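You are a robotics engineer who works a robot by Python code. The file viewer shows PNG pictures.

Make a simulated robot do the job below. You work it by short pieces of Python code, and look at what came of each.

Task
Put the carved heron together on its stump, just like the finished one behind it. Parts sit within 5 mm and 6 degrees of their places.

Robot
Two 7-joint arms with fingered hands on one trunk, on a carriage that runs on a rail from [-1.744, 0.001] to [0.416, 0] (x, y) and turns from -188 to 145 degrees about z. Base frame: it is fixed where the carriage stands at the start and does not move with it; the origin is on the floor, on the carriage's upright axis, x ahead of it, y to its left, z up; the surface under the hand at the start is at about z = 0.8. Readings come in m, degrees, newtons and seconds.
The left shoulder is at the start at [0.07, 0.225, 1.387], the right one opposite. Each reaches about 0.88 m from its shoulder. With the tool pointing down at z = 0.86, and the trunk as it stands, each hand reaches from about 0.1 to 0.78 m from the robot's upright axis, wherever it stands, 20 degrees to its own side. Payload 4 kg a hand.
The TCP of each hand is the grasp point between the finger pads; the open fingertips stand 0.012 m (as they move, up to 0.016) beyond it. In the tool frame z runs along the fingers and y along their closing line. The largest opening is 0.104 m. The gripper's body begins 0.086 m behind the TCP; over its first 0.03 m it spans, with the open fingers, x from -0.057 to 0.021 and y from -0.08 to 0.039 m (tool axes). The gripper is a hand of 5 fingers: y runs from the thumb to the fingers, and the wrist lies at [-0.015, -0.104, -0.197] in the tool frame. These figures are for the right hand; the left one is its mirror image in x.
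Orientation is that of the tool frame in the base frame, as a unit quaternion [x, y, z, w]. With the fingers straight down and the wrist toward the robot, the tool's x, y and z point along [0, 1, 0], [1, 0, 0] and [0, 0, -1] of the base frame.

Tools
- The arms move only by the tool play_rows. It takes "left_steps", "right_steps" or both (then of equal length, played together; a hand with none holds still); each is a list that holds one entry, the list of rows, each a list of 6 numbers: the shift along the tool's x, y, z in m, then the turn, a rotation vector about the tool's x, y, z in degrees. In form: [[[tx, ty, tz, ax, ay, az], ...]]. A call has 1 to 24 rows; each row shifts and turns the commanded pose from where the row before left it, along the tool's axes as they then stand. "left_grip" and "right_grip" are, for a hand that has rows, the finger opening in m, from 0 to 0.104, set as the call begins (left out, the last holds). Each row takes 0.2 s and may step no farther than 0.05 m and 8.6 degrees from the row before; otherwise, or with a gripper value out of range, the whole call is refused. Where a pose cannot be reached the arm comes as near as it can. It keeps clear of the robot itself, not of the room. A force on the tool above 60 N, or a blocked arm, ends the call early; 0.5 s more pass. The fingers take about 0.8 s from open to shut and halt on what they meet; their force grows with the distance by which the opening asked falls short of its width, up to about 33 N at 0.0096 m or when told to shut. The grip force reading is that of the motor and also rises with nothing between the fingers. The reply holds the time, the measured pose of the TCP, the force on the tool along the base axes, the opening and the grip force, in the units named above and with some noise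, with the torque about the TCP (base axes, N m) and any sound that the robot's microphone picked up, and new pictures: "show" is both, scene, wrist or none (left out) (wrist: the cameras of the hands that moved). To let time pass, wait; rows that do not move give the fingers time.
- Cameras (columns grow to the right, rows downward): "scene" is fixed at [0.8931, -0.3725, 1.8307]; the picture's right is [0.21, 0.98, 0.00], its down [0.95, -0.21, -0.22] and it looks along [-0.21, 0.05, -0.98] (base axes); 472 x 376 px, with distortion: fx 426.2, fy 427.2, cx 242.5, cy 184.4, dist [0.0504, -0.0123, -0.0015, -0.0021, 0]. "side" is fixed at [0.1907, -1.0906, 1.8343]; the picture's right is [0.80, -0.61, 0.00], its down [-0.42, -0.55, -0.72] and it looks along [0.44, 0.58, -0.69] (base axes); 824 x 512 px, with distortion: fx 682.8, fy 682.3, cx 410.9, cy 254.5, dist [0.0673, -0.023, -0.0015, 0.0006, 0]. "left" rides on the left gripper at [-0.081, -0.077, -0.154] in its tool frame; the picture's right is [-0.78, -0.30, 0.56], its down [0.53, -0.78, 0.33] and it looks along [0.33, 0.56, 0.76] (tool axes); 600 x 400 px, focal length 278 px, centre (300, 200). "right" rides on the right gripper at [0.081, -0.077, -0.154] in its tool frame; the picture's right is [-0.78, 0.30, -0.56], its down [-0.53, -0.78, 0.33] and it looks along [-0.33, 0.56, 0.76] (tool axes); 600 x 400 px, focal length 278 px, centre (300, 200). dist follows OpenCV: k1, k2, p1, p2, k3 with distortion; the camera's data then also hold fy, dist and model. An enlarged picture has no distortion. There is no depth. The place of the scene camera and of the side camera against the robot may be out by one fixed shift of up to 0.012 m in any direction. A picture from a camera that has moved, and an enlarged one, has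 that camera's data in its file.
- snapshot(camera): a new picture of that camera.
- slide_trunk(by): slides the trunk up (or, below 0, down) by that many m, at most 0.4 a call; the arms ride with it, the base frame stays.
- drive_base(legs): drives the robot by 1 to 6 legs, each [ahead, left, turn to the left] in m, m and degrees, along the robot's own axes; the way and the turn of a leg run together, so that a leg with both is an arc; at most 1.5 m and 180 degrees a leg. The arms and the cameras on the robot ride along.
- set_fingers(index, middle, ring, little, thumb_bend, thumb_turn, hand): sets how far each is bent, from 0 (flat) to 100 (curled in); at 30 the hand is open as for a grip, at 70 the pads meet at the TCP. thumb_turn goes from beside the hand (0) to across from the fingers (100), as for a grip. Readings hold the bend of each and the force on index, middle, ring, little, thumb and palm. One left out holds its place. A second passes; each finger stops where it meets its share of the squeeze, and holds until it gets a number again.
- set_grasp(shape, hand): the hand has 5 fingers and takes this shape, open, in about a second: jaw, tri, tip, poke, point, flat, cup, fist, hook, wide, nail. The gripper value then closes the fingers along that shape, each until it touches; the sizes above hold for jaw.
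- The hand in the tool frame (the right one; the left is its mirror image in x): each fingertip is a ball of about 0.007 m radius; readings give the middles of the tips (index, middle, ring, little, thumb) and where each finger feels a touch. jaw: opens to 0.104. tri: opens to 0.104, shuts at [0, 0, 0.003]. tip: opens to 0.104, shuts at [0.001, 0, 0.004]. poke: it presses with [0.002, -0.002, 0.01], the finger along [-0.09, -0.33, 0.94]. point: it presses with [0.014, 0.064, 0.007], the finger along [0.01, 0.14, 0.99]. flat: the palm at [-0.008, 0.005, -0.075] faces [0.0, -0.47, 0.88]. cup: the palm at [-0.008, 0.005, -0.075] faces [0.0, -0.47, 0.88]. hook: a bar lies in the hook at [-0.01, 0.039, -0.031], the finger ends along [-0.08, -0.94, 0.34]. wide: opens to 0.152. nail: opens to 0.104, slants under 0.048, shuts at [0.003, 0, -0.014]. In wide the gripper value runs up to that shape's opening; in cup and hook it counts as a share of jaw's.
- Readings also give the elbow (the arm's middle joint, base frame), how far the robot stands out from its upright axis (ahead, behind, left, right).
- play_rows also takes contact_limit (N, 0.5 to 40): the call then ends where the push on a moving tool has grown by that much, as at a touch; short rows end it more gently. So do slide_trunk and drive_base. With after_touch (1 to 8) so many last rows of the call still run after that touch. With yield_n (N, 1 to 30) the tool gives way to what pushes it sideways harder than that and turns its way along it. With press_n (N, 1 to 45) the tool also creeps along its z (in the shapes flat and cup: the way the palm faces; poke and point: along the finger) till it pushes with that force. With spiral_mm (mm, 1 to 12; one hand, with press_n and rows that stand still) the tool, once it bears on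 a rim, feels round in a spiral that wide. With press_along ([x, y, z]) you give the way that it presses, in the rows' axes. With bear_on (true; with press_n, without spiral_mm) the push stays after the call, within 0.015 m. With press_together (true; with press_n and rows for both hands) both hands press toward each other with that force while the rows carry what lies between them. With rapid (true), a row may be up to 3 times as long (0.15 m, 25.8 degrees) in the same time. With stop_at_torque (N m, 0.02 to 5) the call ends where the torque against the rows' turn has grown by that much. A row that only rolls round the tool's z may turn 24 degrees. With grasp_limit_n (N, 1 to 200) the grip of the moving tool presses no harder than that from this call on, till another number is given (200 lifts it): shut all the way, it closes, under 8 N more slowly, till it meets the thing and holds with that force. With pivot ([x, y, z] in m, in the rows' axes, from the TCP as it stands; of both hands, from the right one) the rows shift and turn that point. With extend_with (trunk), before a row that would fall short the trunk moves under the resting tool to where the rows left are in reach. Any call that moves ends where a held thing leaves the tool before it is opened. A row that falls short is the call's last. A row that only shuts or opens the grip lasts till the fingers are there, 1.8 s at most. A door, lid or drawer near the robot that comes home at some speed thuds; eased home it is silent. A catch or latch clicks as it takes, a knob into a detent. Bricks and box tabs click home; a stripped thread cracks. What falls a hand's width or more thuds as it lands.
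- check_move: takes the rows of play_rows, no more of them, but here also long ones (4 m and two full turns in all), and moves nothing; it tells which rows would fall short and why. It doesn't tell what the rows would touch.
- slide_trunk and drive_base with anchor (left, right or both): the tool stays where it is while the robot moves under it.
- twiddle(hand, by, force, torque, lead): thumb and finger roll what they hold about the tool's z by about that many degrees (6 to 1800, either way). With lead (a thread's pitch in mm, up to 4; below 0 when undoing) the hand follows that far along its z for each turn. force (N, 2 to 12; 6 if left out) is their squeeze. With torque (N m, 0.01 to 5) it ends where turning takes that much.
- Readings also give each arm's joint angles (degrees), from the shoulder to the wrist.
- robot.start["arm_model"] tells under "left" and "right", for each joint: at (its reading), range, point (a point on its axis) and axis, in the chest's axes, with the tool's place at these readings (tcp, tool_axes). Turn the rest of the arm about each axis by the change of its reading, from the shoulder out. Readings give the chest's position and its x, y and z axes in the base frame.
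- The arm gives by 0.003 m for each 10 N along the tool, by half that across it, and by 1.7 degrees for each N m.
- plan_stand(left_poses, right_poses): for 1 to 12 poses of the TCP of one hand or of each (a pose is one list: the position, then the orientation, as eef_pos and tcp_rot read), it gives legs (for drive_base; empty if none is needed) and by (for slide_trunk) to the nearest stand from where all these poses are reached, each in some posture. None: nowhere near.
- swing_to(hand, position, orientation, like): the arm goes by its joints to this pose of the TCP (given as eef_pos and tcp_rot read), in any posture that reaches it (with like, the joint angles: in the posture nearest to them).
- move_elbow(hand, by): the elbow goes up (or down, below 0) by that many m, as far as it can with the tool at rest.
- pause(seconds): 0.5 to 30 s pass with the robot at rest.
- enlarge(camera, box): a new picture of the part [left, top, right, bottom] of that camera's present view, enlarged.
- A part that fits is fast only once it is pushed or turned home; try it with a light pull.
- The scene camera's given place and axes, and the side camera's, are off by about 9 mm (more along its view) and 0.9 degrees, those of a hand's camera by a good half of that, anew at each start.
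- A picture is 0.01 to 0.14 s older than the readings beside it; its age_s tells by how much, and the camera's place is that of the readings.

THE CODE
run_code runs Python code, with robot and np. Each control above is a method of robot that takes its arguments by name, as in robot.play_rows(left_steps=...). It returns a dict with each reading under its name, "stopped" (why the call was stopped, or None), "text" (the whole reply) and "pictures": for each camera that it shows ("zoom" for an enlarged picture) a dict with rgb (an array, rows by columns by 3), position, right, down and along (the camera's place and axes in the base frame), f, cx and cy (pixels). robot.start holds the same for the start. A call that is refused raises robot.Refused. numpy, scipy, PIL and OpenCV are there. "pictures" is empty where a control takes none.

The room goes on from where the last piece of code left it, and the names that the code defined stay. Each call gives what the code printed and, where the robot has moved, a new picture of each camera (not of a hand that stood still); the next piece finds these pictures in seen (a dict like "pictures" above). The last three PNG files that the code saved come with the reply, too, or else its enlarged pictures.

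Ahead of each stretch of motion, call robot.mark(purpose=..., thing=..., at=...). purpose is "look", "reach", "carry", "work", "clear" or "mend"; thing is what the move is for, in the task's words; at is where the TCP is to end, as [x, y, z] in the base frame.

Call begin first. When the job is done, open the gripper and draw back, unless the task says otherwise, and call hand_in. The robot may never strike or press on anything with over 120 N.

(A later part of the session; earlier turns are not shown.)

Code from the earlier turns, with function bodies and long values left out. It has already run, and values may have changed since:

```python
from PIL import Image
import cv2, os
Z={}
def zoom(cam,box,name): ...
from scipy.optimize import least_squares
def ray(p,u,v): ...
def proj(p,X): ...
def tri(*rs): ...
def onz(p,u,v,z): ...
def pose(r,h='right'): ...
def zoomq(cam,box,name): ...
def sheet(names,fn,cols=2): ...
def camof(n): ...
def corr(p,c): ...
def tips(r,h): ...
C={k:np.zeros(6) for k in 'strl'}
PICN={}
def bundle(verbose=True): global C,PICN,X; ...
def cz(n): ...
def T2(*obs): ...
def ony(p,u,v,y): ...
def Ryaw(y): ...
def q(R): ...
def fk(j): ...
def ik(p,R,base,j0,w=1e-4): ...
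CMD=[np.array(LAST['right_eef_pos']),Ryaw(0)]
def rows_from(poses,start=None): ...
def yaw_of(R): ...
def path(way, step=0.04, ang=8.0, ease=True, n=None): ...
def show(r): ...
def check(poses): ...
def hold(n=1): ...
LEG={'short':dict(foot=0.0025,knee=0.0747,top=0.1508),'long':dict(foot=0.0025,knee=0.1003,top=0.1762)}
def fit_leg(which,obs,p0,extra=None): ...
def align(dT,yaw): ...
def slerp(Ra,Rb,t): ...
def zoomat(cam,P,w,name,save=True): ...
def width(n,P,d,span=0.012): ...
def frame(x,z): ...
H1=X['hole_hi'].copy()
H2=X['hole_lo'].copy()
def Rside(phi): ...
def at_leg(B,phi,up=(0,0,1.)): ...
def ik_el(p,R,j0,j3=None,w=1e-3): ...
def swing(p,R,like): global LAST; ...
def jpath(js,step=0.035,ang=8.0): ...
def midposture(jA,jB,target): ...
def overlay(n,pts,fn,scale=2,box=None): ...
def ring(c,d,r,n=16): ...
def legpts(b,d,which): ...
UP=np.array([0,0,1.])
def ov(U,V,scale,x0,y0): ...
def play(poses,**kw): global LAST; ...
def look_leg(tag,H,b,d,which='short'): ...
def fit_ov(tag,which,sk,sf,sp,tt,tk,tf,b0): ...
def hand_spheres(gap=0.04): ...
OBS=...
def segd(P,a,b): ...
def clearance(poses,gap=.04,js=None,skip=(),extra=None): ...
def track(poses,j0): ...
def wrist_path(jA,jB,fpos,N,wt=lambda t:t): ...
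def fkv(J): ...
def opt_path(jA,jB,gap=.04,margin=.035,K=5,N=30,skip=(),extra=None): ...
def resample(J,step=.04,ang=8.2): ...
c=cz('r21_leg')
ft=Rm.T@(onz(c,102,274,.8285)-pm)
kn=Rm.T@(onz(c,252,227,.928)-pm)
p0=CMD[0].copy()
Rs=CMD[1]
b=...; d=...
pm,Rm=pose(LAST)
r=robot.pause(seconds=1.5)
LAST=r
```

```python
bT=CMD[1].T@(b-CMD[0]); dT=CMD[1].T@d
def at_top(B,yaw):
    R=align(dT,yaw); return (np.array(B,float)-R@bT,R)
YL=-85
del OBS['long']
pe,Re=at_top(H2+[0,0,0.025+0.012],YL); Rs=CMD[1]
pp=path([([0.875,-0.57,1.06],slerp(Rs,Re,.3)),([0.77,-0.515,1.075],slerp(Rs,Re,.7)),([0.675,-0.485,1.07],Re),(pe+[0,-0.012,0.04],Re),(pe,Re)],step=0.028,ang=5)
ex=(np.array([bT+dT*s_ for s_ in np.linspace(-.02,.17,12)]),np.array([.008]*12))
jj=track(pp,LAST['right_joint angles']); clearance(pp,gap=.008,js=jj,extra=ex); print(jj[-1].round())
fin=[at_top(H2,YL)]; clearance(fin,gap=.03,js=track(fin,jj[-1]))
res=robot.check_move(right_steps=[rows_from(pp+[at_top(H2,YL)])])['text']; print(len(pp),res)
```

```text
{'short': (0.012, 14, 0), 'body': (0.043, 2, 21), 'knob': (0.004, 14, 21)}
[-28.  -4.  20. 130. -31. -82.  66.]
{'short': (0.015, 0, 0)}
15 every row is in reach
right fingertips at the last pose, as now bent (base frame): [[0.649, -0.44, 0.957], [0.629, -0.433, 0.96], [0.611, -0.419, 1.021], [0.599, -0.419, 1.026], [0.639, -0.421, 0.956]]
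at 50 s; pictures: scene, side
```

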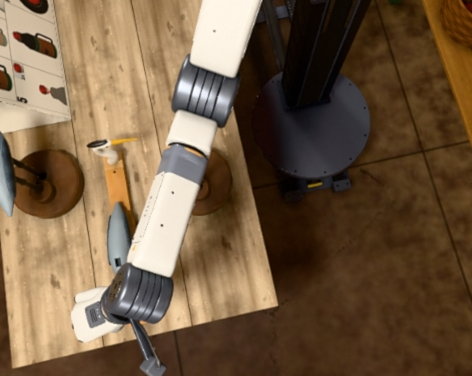

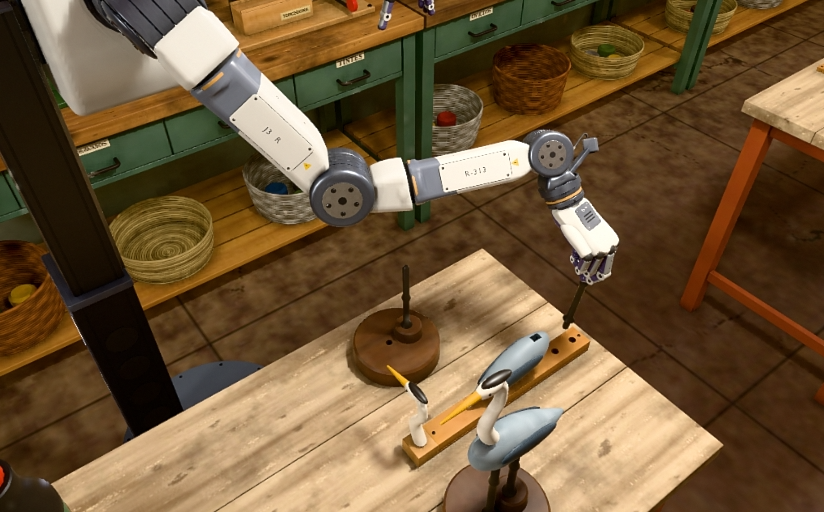

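```python
robot.mark(purpose='carry',thing='long leg of the heron',at=at_top(H2,YL)[0].tolist())
r=play(pp); print(r['right_bend'],r['right_fingertips'],r.get('right_touch'),CMD[0]-pose(r)[0])
def look_long(tag,b,d):
    zoomat('side',H2+[0,0,.04],137,'s_peg'+tag,False); zoomat('right',H2+[0,0,.04],110,'r'+tag+'_peg',False); zoomat('right',H2+[0,0,.12],200,'r'+tag+'_leg',False)
    P=legpts(b,d,'long')+ring(H2,UP,.006)
    overlay('s_peg'+tag,P,'a.png',3,[290,40,540,400]); overlay('r'+tag+'_peg',P,'b.png',2); overlay('r'+tag+'_leg',P,'c.png',1.5)
look_long('24',CMD[0]+CMD[1]@bT,CMD[1]@dT)
```

```text
t 53.4 stop None | pos [ 0.6378 -0.4271  0.9973] yaw -84.9 z-axis [ 0.0679 -0.0849 -0.9941] | F [0.4, 0.6, -0.7] T [0.03, -0.01, 0.02]
   gap 0.0059 ff [6.8, 1.1, 0.0, 0.1, 7.0, 0.0] j [-33.6, 13.6, 10.5, 130.4, -24.5, -90.4, 83.8] elbow [0.2806, -0.3065, 1.1541]
    ["right joints allow a turn about the tool's z of: [60.0, -80.0]"]
[64.0, 71.0, 100.0, 100.0, 70.0, 100.0] [[0.007, 0.0128, 0.0057], [-0.0122, 0.0037, 0.0016], [-0.0251, -0.0066, -0.0616], [-0.036, -0.0071, -0.0683], [-0.0011, -0.0082, 0.0045]] [[0.0036, 0.0079, 0.0054], [-0.006, 0.0034, 0.0027], None, None, [-0.0004, -0.0018, 0.0037]] [ 0.0019 -0.0019  0.0016]
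at 53 s; pictures: scene, right, side, a.png, b.png, c.png
```

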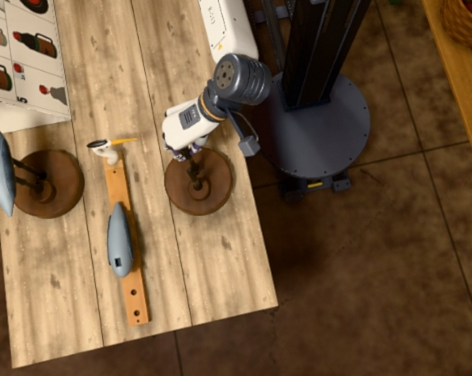

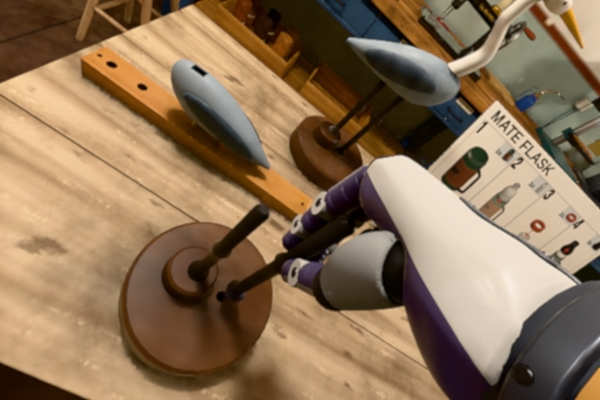

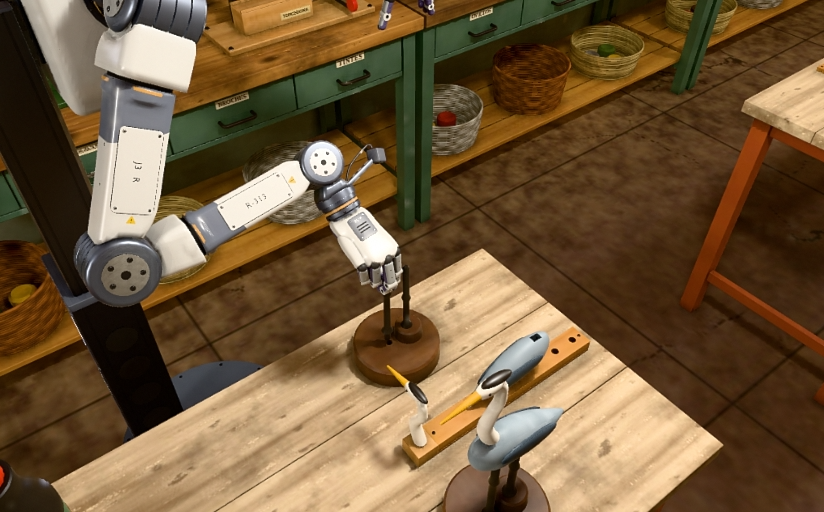

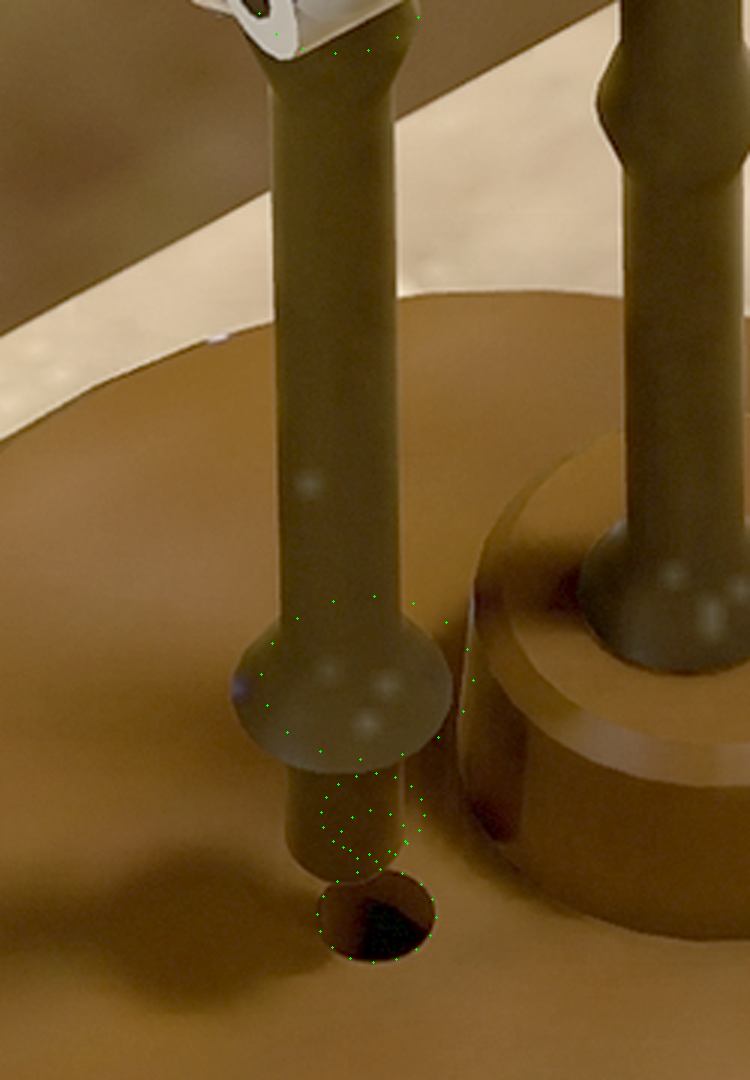

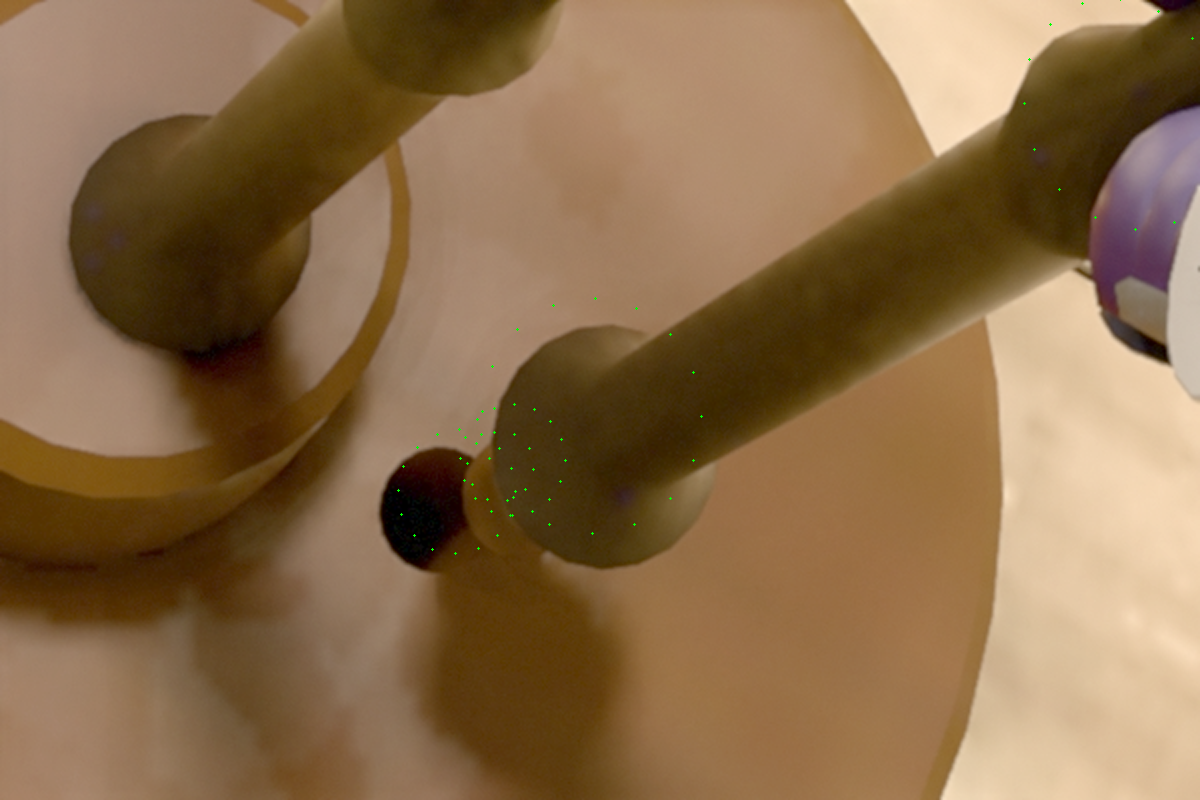

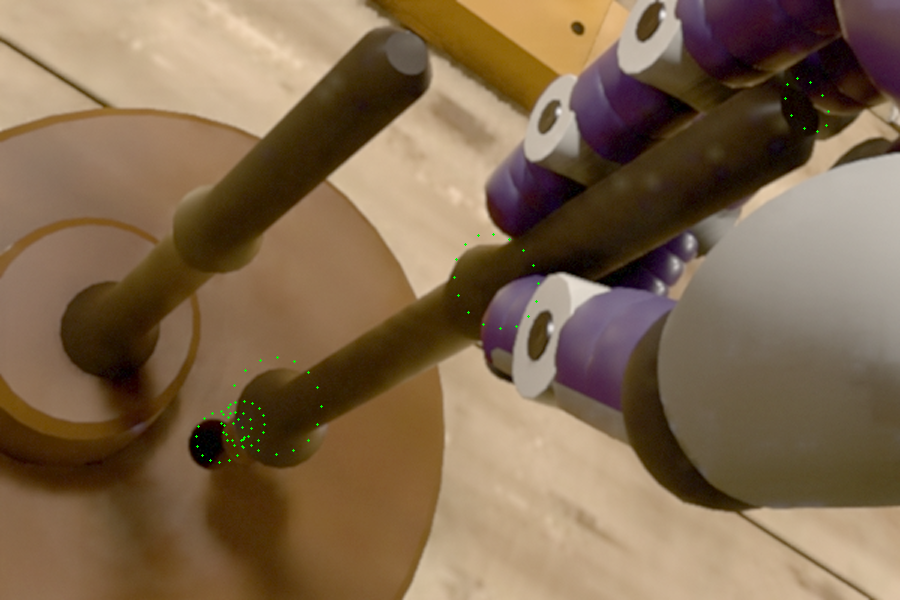

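```python
zoomat('scene',H2+[0,0,.06],78,'t_peg24',False)
overlay('t_peg24',legpts(CMD[0]+CMD[1]@bT,CMD[1]@dT,'long')+ring(H2,UP,.006),'a.png',3,[130,80,350,320])
zoom('right',[130,45,325,175],'r24_body'); zoom('right',[280,0,550,180],'r24_model')
```

```text
r24_body 855.2 523.1 476.9 (400, 600, 3)
r24_model 617.6 44.4 444.4 (400, 600, 3)
at 53 s; pictures: a.png, r24_body.png, r24_model.png
```

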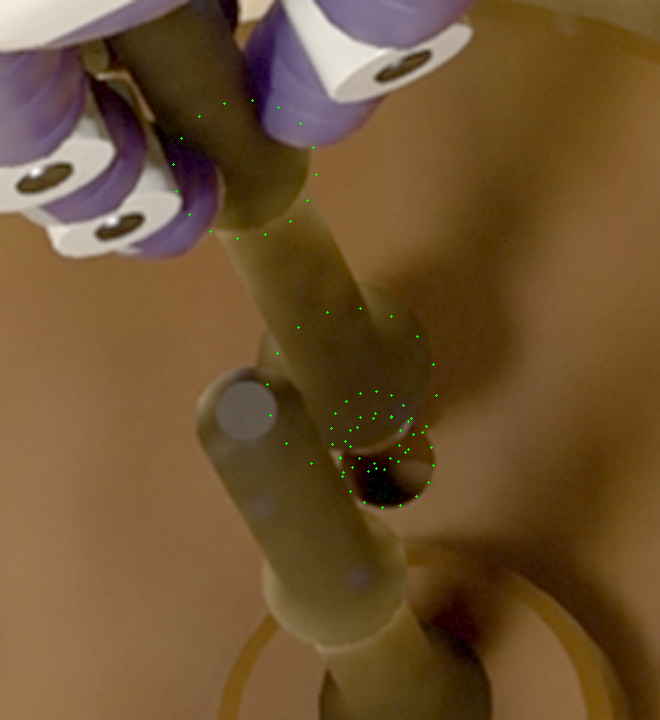

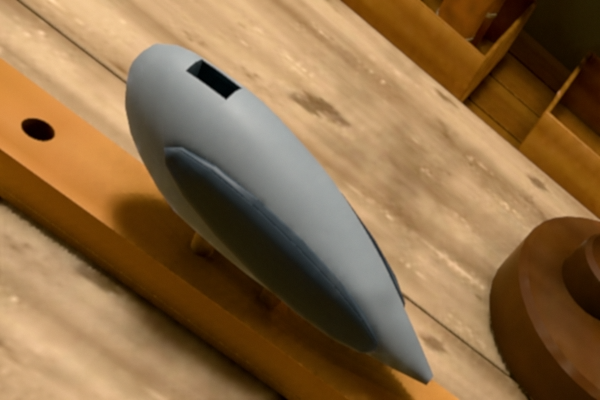

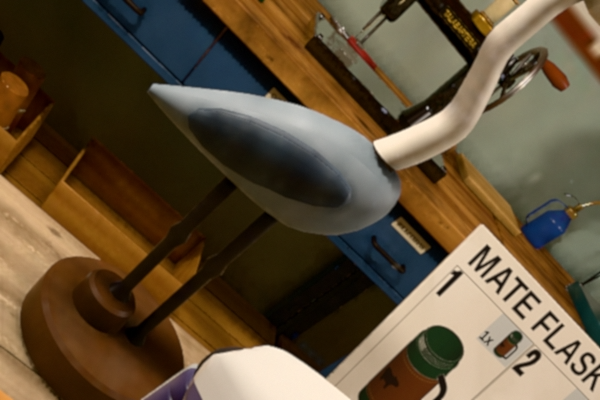

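```python
def fix_hand(tag,obs,sp=.002,sr=.15):
    def f(x):
        out=[]
        for n,P,u,v in obs:
            c=corr(Z[n],C['r']+x); out+=list((proj(c,P)-[u,v])/c['f']*((P-c['position'])@c['along'])/.0003)
        return np.r_[out,x[:3]/sp,x[3:]/np.radians(sr)]
    s=least_squares(f,np.zeros(6),x_scale=.01); PICN['r'+tag]=s.x
    print('hand fix',s.x[:3]*1000,np.degrees(s.x[3:]),s.fun[:-6].round(1))
ST=T2(('t_peg24',*ov(246,411,3,130,80)),('s_st17',411,106)); print('short top',ST)
fix_hand('24',[('r24_peg',H2,*ov(437,510,2,0,0)),('r24_peg',H1,*ov(190,234,2,0,0)),('r24_leg',ST[0],*ov(407,53,1.5,0,0))])
obs=[('s_peg24','foot',*ov(342,692,3,290,40),.0003),('s_peg24',-.022,*ov(345,835,3,290,40),.0005),('s_peg24','knee',*ov(331,0,3,290,40),.001),
('t_peg24','foot',*ov(345,368,3,130,80),.0005),('t_peg24','knee',*ov(238,161,3,130,80),.0005),
('r24_peg','foot',*ov(603,446,2,0,0),.0003),('r24_leg','top',*ov(798,107,1.5,0,0),.0008)]
b,d=fit_leg('long',obs,H2+[0,0,.037])
print('foot - hole',b-H2,'tip - hole',b-.025*d-H2)
bT=CMD[1].T@(b-CMD[0]); dT=CMD[1].T@d
```

```text
short top (array([ 0.677 , -0.4322,  1.0157]), [0.0, 0.0])
hand fix [ 1.5961 -1.3451  0.4185] [ 0.0567  0.0292 -0.0059] [ 0.3 -0.3 -0.4  0.2  0.2 -0. ]
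base [ 0.6357 -0.4305  0.8786] lean deg [ 1.0972 -0.249 ] res [ 0.5 -0.2  0.   0.1  0.3 -0.1 -0.1 -0.4 -0.4 -0.3 -0.   0.3 -0.5  0.3] sd [0.1875 0.1946 0.3272 0.2179 0.2358]
foot - hole [-0.0031 -0.0002  0.0372] tip - hole [-0.0035 -0.0001  0.0122]
at 53 s; pictures: none, as the robot has not moved
```

```python
r=play(path([at_top(H2+[0,0,0.0275],YL)],n=3)); print(CMD[0]-pose(r)[0],r.get('right_touch'))
def look_long(tag,b,d):
    zoomat('side',H2+[0,0,.04],137,'s_peg'+tag,False); zoomat('right',H2+[0,0,.04],110,'r'+tag+'_peg',False); zoomat('scene',H2+[0,0,.06],78,'t_peg'+tag,False)
    P=legpts(b,d,'long')+ring(H2,UP,.006)
    overlay('s_peg'+tag,P,'a.png',3,[290,40,540,400]); overlay('t_peg'+tag,P,'c.png',3,[130,80,350,320]); overlay('r'+tag+'_peg',[],'b.png',2)
look_long('25',CMD[0]+CMD[1]@bT,CMD[1]@dT)
```

```text
t 54.3 stop None | pos [ 0.6405 -0.4265  0.9881] yaw -84.9 z-axis [ 0.09   -0.0878 -0.9921] | F [0.4, 0.0, -0.4] T [-0.03, -0.03, 0.01]
   gap 0.0059 ff [6.9, 1.2, 0.0, 0.0, 7.0, 0.0] j [-33.9, 13.0, 10.0, 128.9, -25.6, -87.8, 85.4] elbow [0.2793, -0.3053, 1.158]
    ["right joints allow a turn about the tool's z of: [60.0, -80.0]"]
[-0.0001 -0.0017  0.0011] [[0.0045, 0.0079, 0.0047], [-0.0056, 0.004, 0.0024], None, None, [0.0003, -0.0024, 0.0042]]
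at 54 s; pictures: scene, right, side, a.png, c.png, b.png
```

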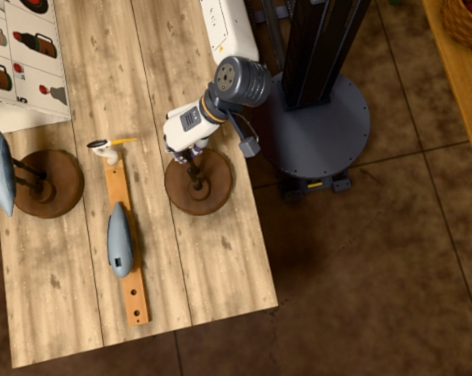

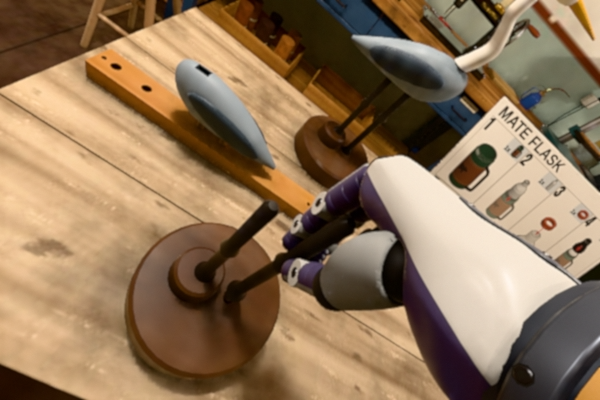

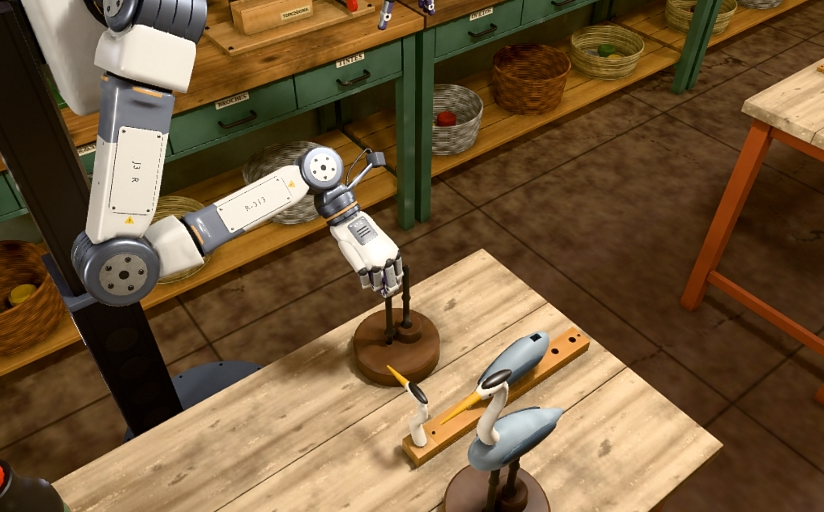

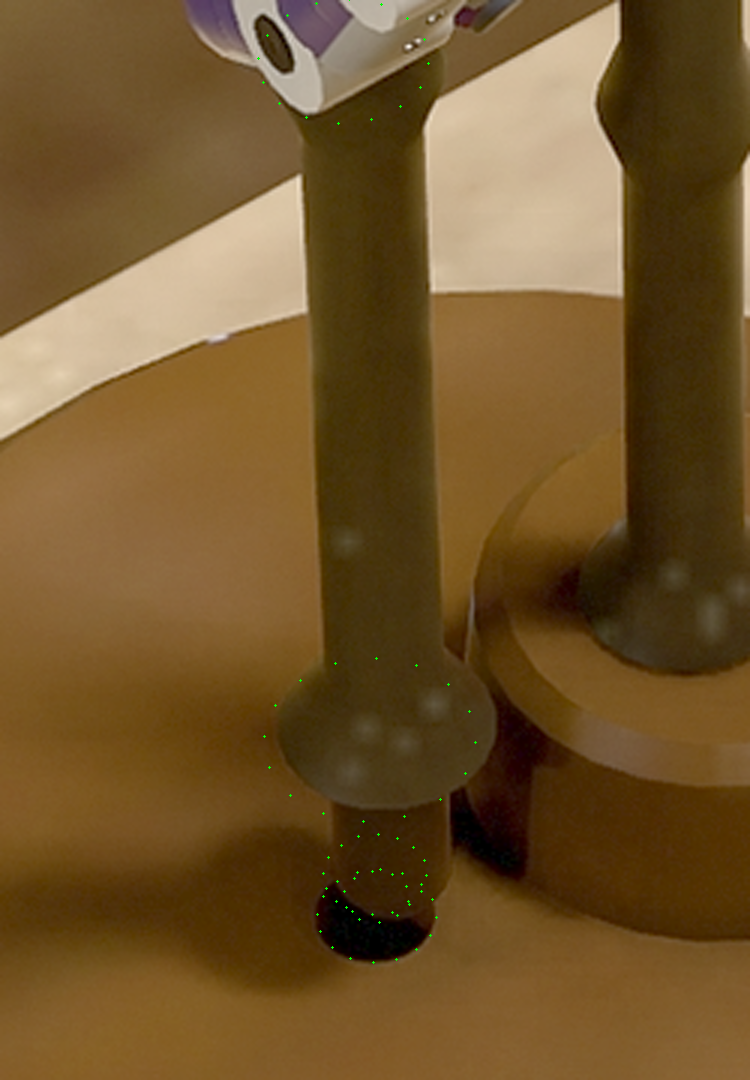

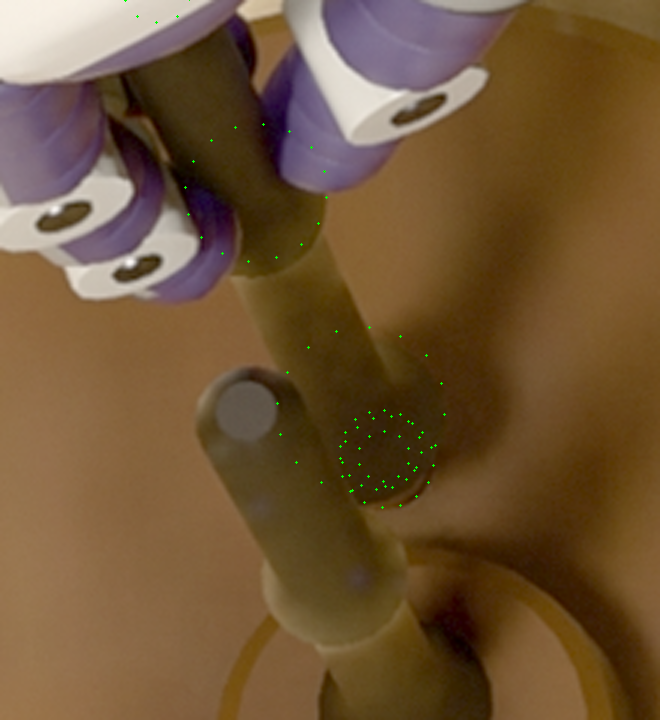

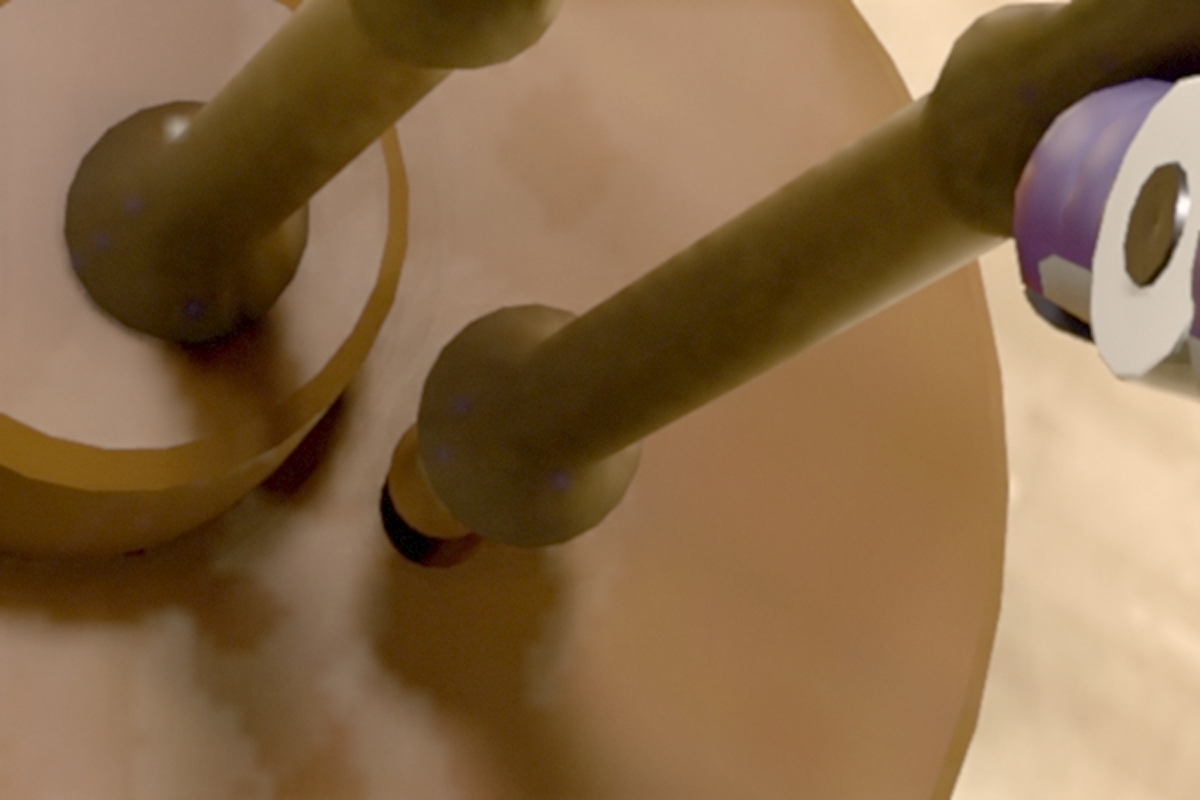

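```python
fix_hand('25',[('r25_peg',H2,*ov(437,505,2,0,0)),('r25_peg',H1,*ov(187,222,2,0,0))])
obs=[('s_peg25','foot',*ov(387,727,3,290,40),.0003),('s_peg25',-.022,*ov(392,871,3,290,40),.0005),('s_peg25','knee',*ov(362,55,3,290,40),.001),
('t_peg25','knee',*ov(253,206,3,130,80),.0005),('t_peg25','foot',*ov(357,417,3,130,80),.001),
('r25_peg','foot',*ov(530,426,2,0,0),.0003),('r25_peg',-.022,*ov(446,477,2,0,0),.0006)]
b,d=fit_leg('long',obs,H2+[0,0,.028])
print('foot - hole',b-H2,'tip - hole',b-.025*d-H2,'grip',b+.12*d-H2)
```

```text
hand fix [ 1.2337 -0.5979  0.6504] [ 0.0523  0.0493 -0.038 ] [ 0.5 -0.5 -0.4  0.5]
base [ 0.6405 -0.4309  0.8699] lean deg [-0.0011 -0.0208] res [ 0.   0.3  0.1 -0.3  0.  -0.6 -0.2 -0.1  0.1  0.5 -0.1  0.3  0.4 -0.2] sd [0.1849 0.1894 0.3282 0.2762 0.2702]
foot - hole [ 0.0018 -0.0006  0.0285] tip - hole [ 0.0018 -0.0006  0.0035] grip [ 0.0018 -0.0006  0.1485]
at 54 s; pictures: none, as the robot has not moved
```

```python
bT=CMD[1].T@(b-CMD[0]); dT=CMD[1].T@d
p0=CMD[0].copy(); Rs=CMD[1]; cxy=np.array([-0.0016,0.0005,0])
robot.mark(purpose='work',thing='long leg into the low hole of the stump',at=(p0+cxy-[0,0,.0285]).tolist())
r=play([(p0+cxy-[0,0,z],Rs) for z in [0.001,0.003,0.005,0.008,0.012,0.016,0.020,0.024,0.027,0.0295,0.032]],contact_limit=3.5)
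print(p0-pose(r)[0],r['right_fingertips'],r.get('right_touch'))
look_long('26',H2,UP)
```

```text
t 57.3 stop stopped in row 11 (right hand): the force on the tool changed by as much as was asked; the commanded pose now lies on the row's line, as far along as the tool got | pos [ 0.6411 -0.4266  0.9586] yaw -84.9 z-axis [ 0.09   -0.0878 -0.9921] | F [0.7, 0.0, 0.1] T [-0.02, -0.02, 0.02]
   gap 0.0072 ff [3.8, 0.8, 0.0, 0.0, 3.5, 0.1] j [-34.0, 12.4, 8.8, 124.1, -26.9, -83.6, 88.2] elbow [0.2769, -0.3016, 1.1571]
    ["right joints allow a turn about the tool's z of: [70.0, -90.0]", "stopped in row 11 (right hand): the force on the tool changed by as much as was asked; the commanded pose now lies on the row's line, as far along as the tool got"]
[-0.0007 -0.0016  0.0306] [[0.0054, 0.0081, 0.0051], [-0.0109, 0.0058, 0.003], [-0.0251, -0.0066, -0.0616], [-0.036, -0.0071, -0.0683], [-0.0015, -0.0121, 0.0016]] [[0.0033, 0.0041, 0.0042], [-0.0049, 0.0021, 0.003], None, None, [-0.0006, -0.0062, 0.0023]]
at 57 s; pictures: scene, right, side, a.png, c.png, b.png
```

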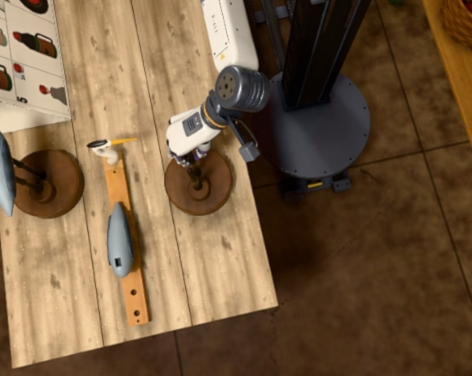

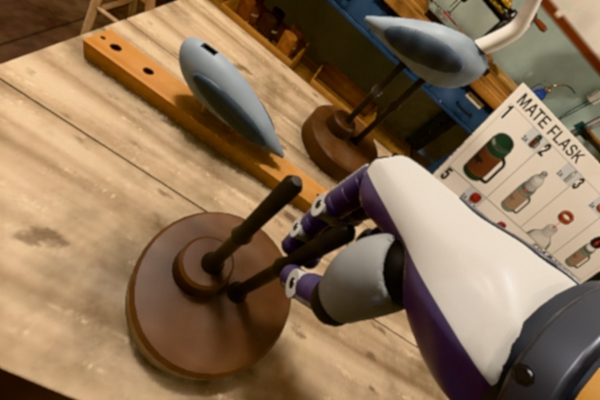

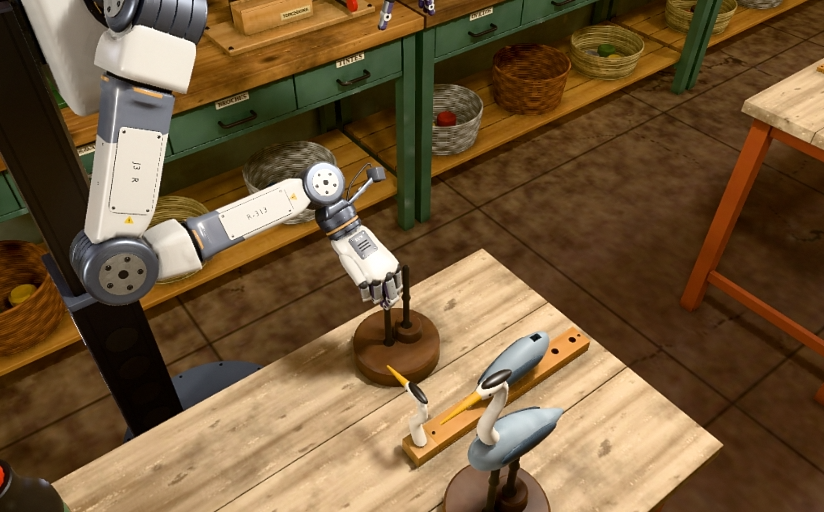

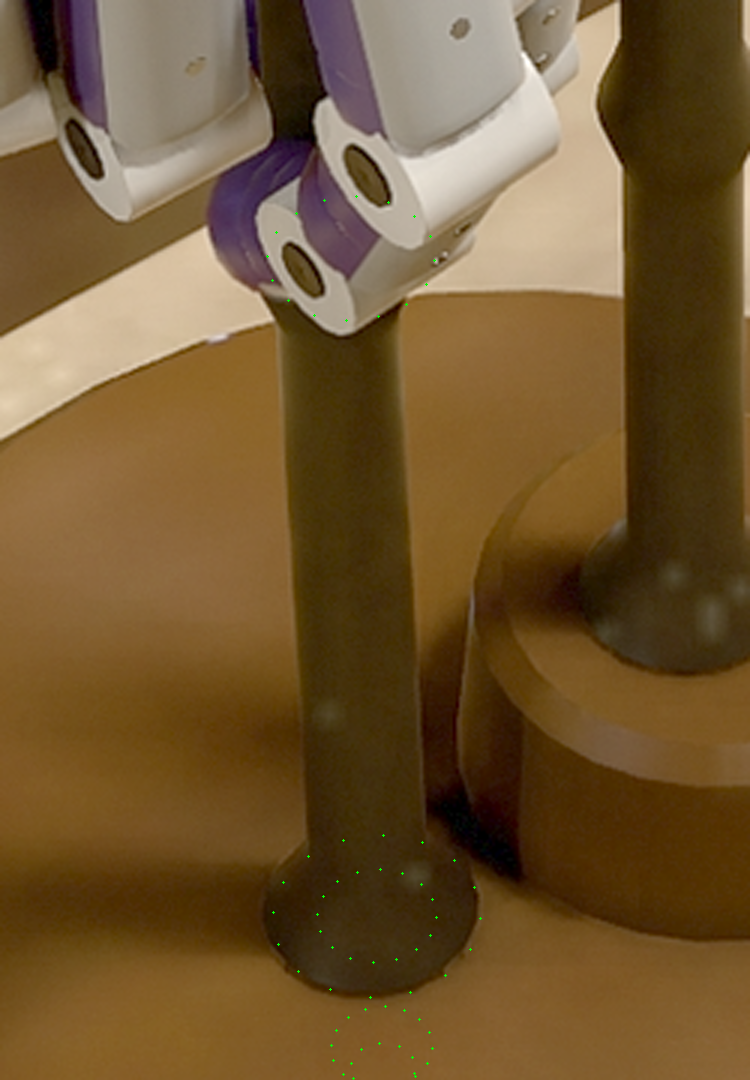

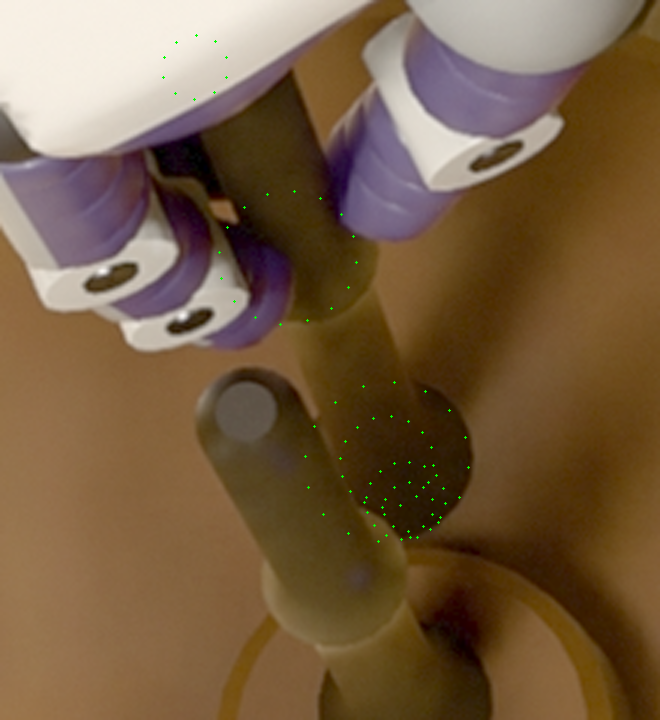

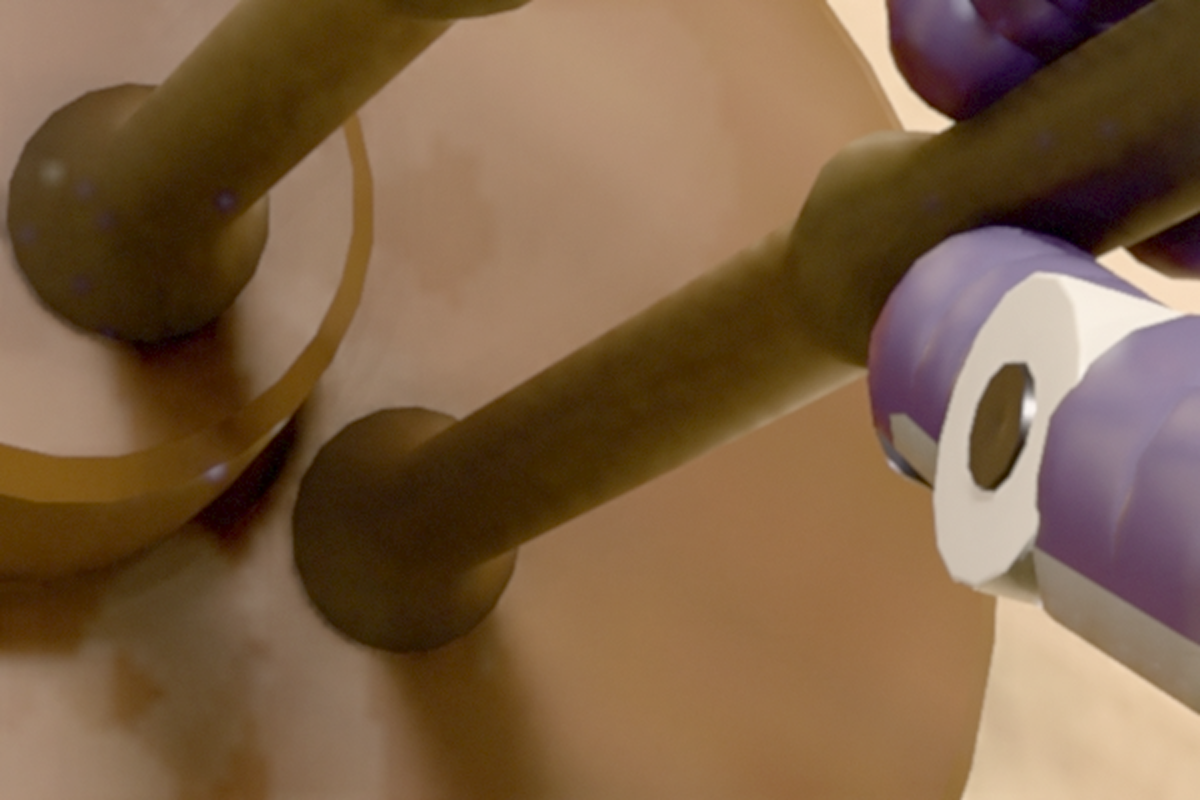

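```python
zoom('right',[130,20,340,160],'r26_body'); zoom('right',[290,0,530,160],'r26_model')
zoomq('right',[60,15,180,95],'r26_rack')
def ortho(n,origin,ex,ey,w,h,res=0.0002,grid=0.01,fn=None,gamma=.7):
    origin,ex,ey=map(np.array,(origin,ex,ey)); W,H=int(w/res),int(h/res)
    U,V=np.meshgrid(np.arange(W)*res,np.arange(H)*res)
    P=origin+U.reshape(-1,1)*ex+V.reshape(-1,1)*ey
    uv=proj(cz(n),P).astype(np.float32)
    im=cv2.remap(Z[n]['rgb'],uv[:,0].reshape(H,W),uv[:,1].reshape(H,W),cv2.INTER_CUBIC)
    im=(255*(im/255.)**gamma).astype(np.uint8)
    k=int(round(grid/res))
    for i in range(0,W,k):
        for j in range(0,H,k): cv2.circle(im,(i,j),1,(0,255,0),-1)
    ia=int(np.argmax(abs(ex))); ja=int(np.argmax(abs(ey)))
    for i in range(0,W,2*k): cv2.putText(im,'%.0f'%((origin+i*res*ex)[ia]*1000),(i,12),0,.4,(255,255,0),1)
    for j in range(2*k,H,2*k): cv2.putText(im,'%.0f'%((origin+j*res*ey)[ja]*1000),(0,j+4),0,.4,(255,255,0),1)
    if fn: Image.fromarray(im).save(fn)
    return im
Image.fromarray(Z['r26_rack']['rgb']).save('r26_rack.png')
print(proj(cz('r26_rack'),X['screw1']),proj(cz('r26_rack'),[.9185,-.6204,.8285]),proj(cz('r26_rack'),[.8735,-.6204,.8285]))
print(proj(cz('r26_body'),np.array([X['sock_'+k] for k in 'abcd'])))
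```

```text
r26_body 794.1 485.7 514.3 (400, 600, 3)
r26_model 694.8 25.0 500.0 (400, 600, 3)
[224.4442 104.0068] [286.9088 152.3238] [450.0684 272.8702]
[[207.2333  69.6325]
 [223.7805  60.1167]
 [262.96    89.4113]
 [247.5431  99.0021]]
at 57 s; pictures: r26_body.png, r26_model.png, r26_rack.png
```

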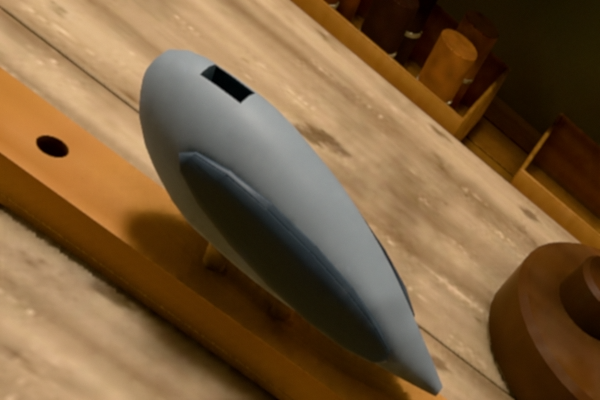

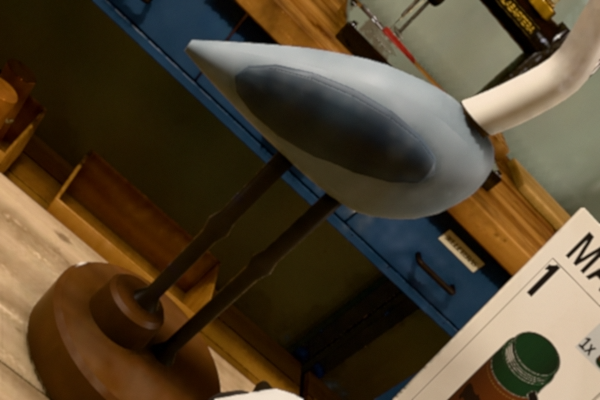

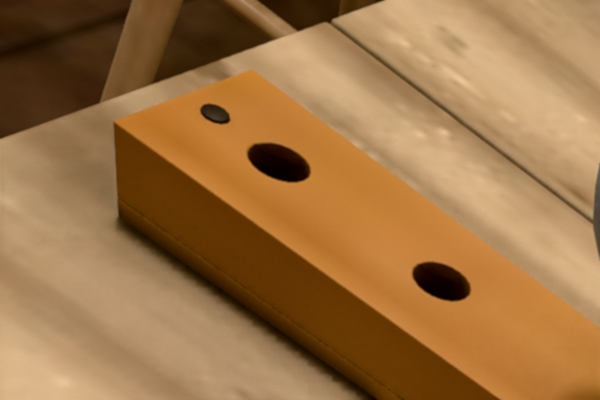

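```python
fix_hand('26',[('r26_rack',X['screw1'],215.5,113.5),('r26_rack',np.array([.9185,-.6204,.8285]),279,162),('r26_rack',np.array([.8735,-.6204,.8285]),441.5,281),
 ('r26_peg',H1,*ov(138,213,2,0,0)),('r26_peg',H2,*ov(405,530,2,0,0)),('r26_body',X['sock_a'],201,73),('r26_body',X['sock_b'],217,64),('r26_body',X['sock_c'],256,93),('r26_body',X['sock_d'],240,103)],sr=.25)
a=ortho('r26_body',[.86,-.6205,.94],[-1,0,0],[0,0,-1],.21,.12)
b_=ortho('r26_body',[.86,-.596,.94],[-1,0,0],[0,0,-1],.21,.12)
Image.fromarray(np.vstack([a,b_])).save('a.png')
a=ortho('r26_model',[.71,-.7805,1.10],[-1,0,0],[0,0,-1],.22,.28,res=.00025)
b_=ortho('r26_model',[.71,-.756,1.10],[-1,0,0],[0,0,-1],.22,.28,res=.00025)
Image.fromarray(np.hstack([a,b_])).save('b.png')
ortho('t_body',[.66,-.57,.882],[1,0,0],[0,-1,0],.2,.1,fn='c.png');
```

```text
hand fix [2.8628 0.1026 0.3424] [ 0.1858 -0.1346  0.2061] [ 0.2  0.2 -0.7 -0.4 -0.2 -0.1 -0.3  0.5  0.1 -0.7 -0.7  0.8  0.2  0.1  0.5  0.1  1.1 -0.4]
at 57 s; pictures: a.png, b.png, c.png
```

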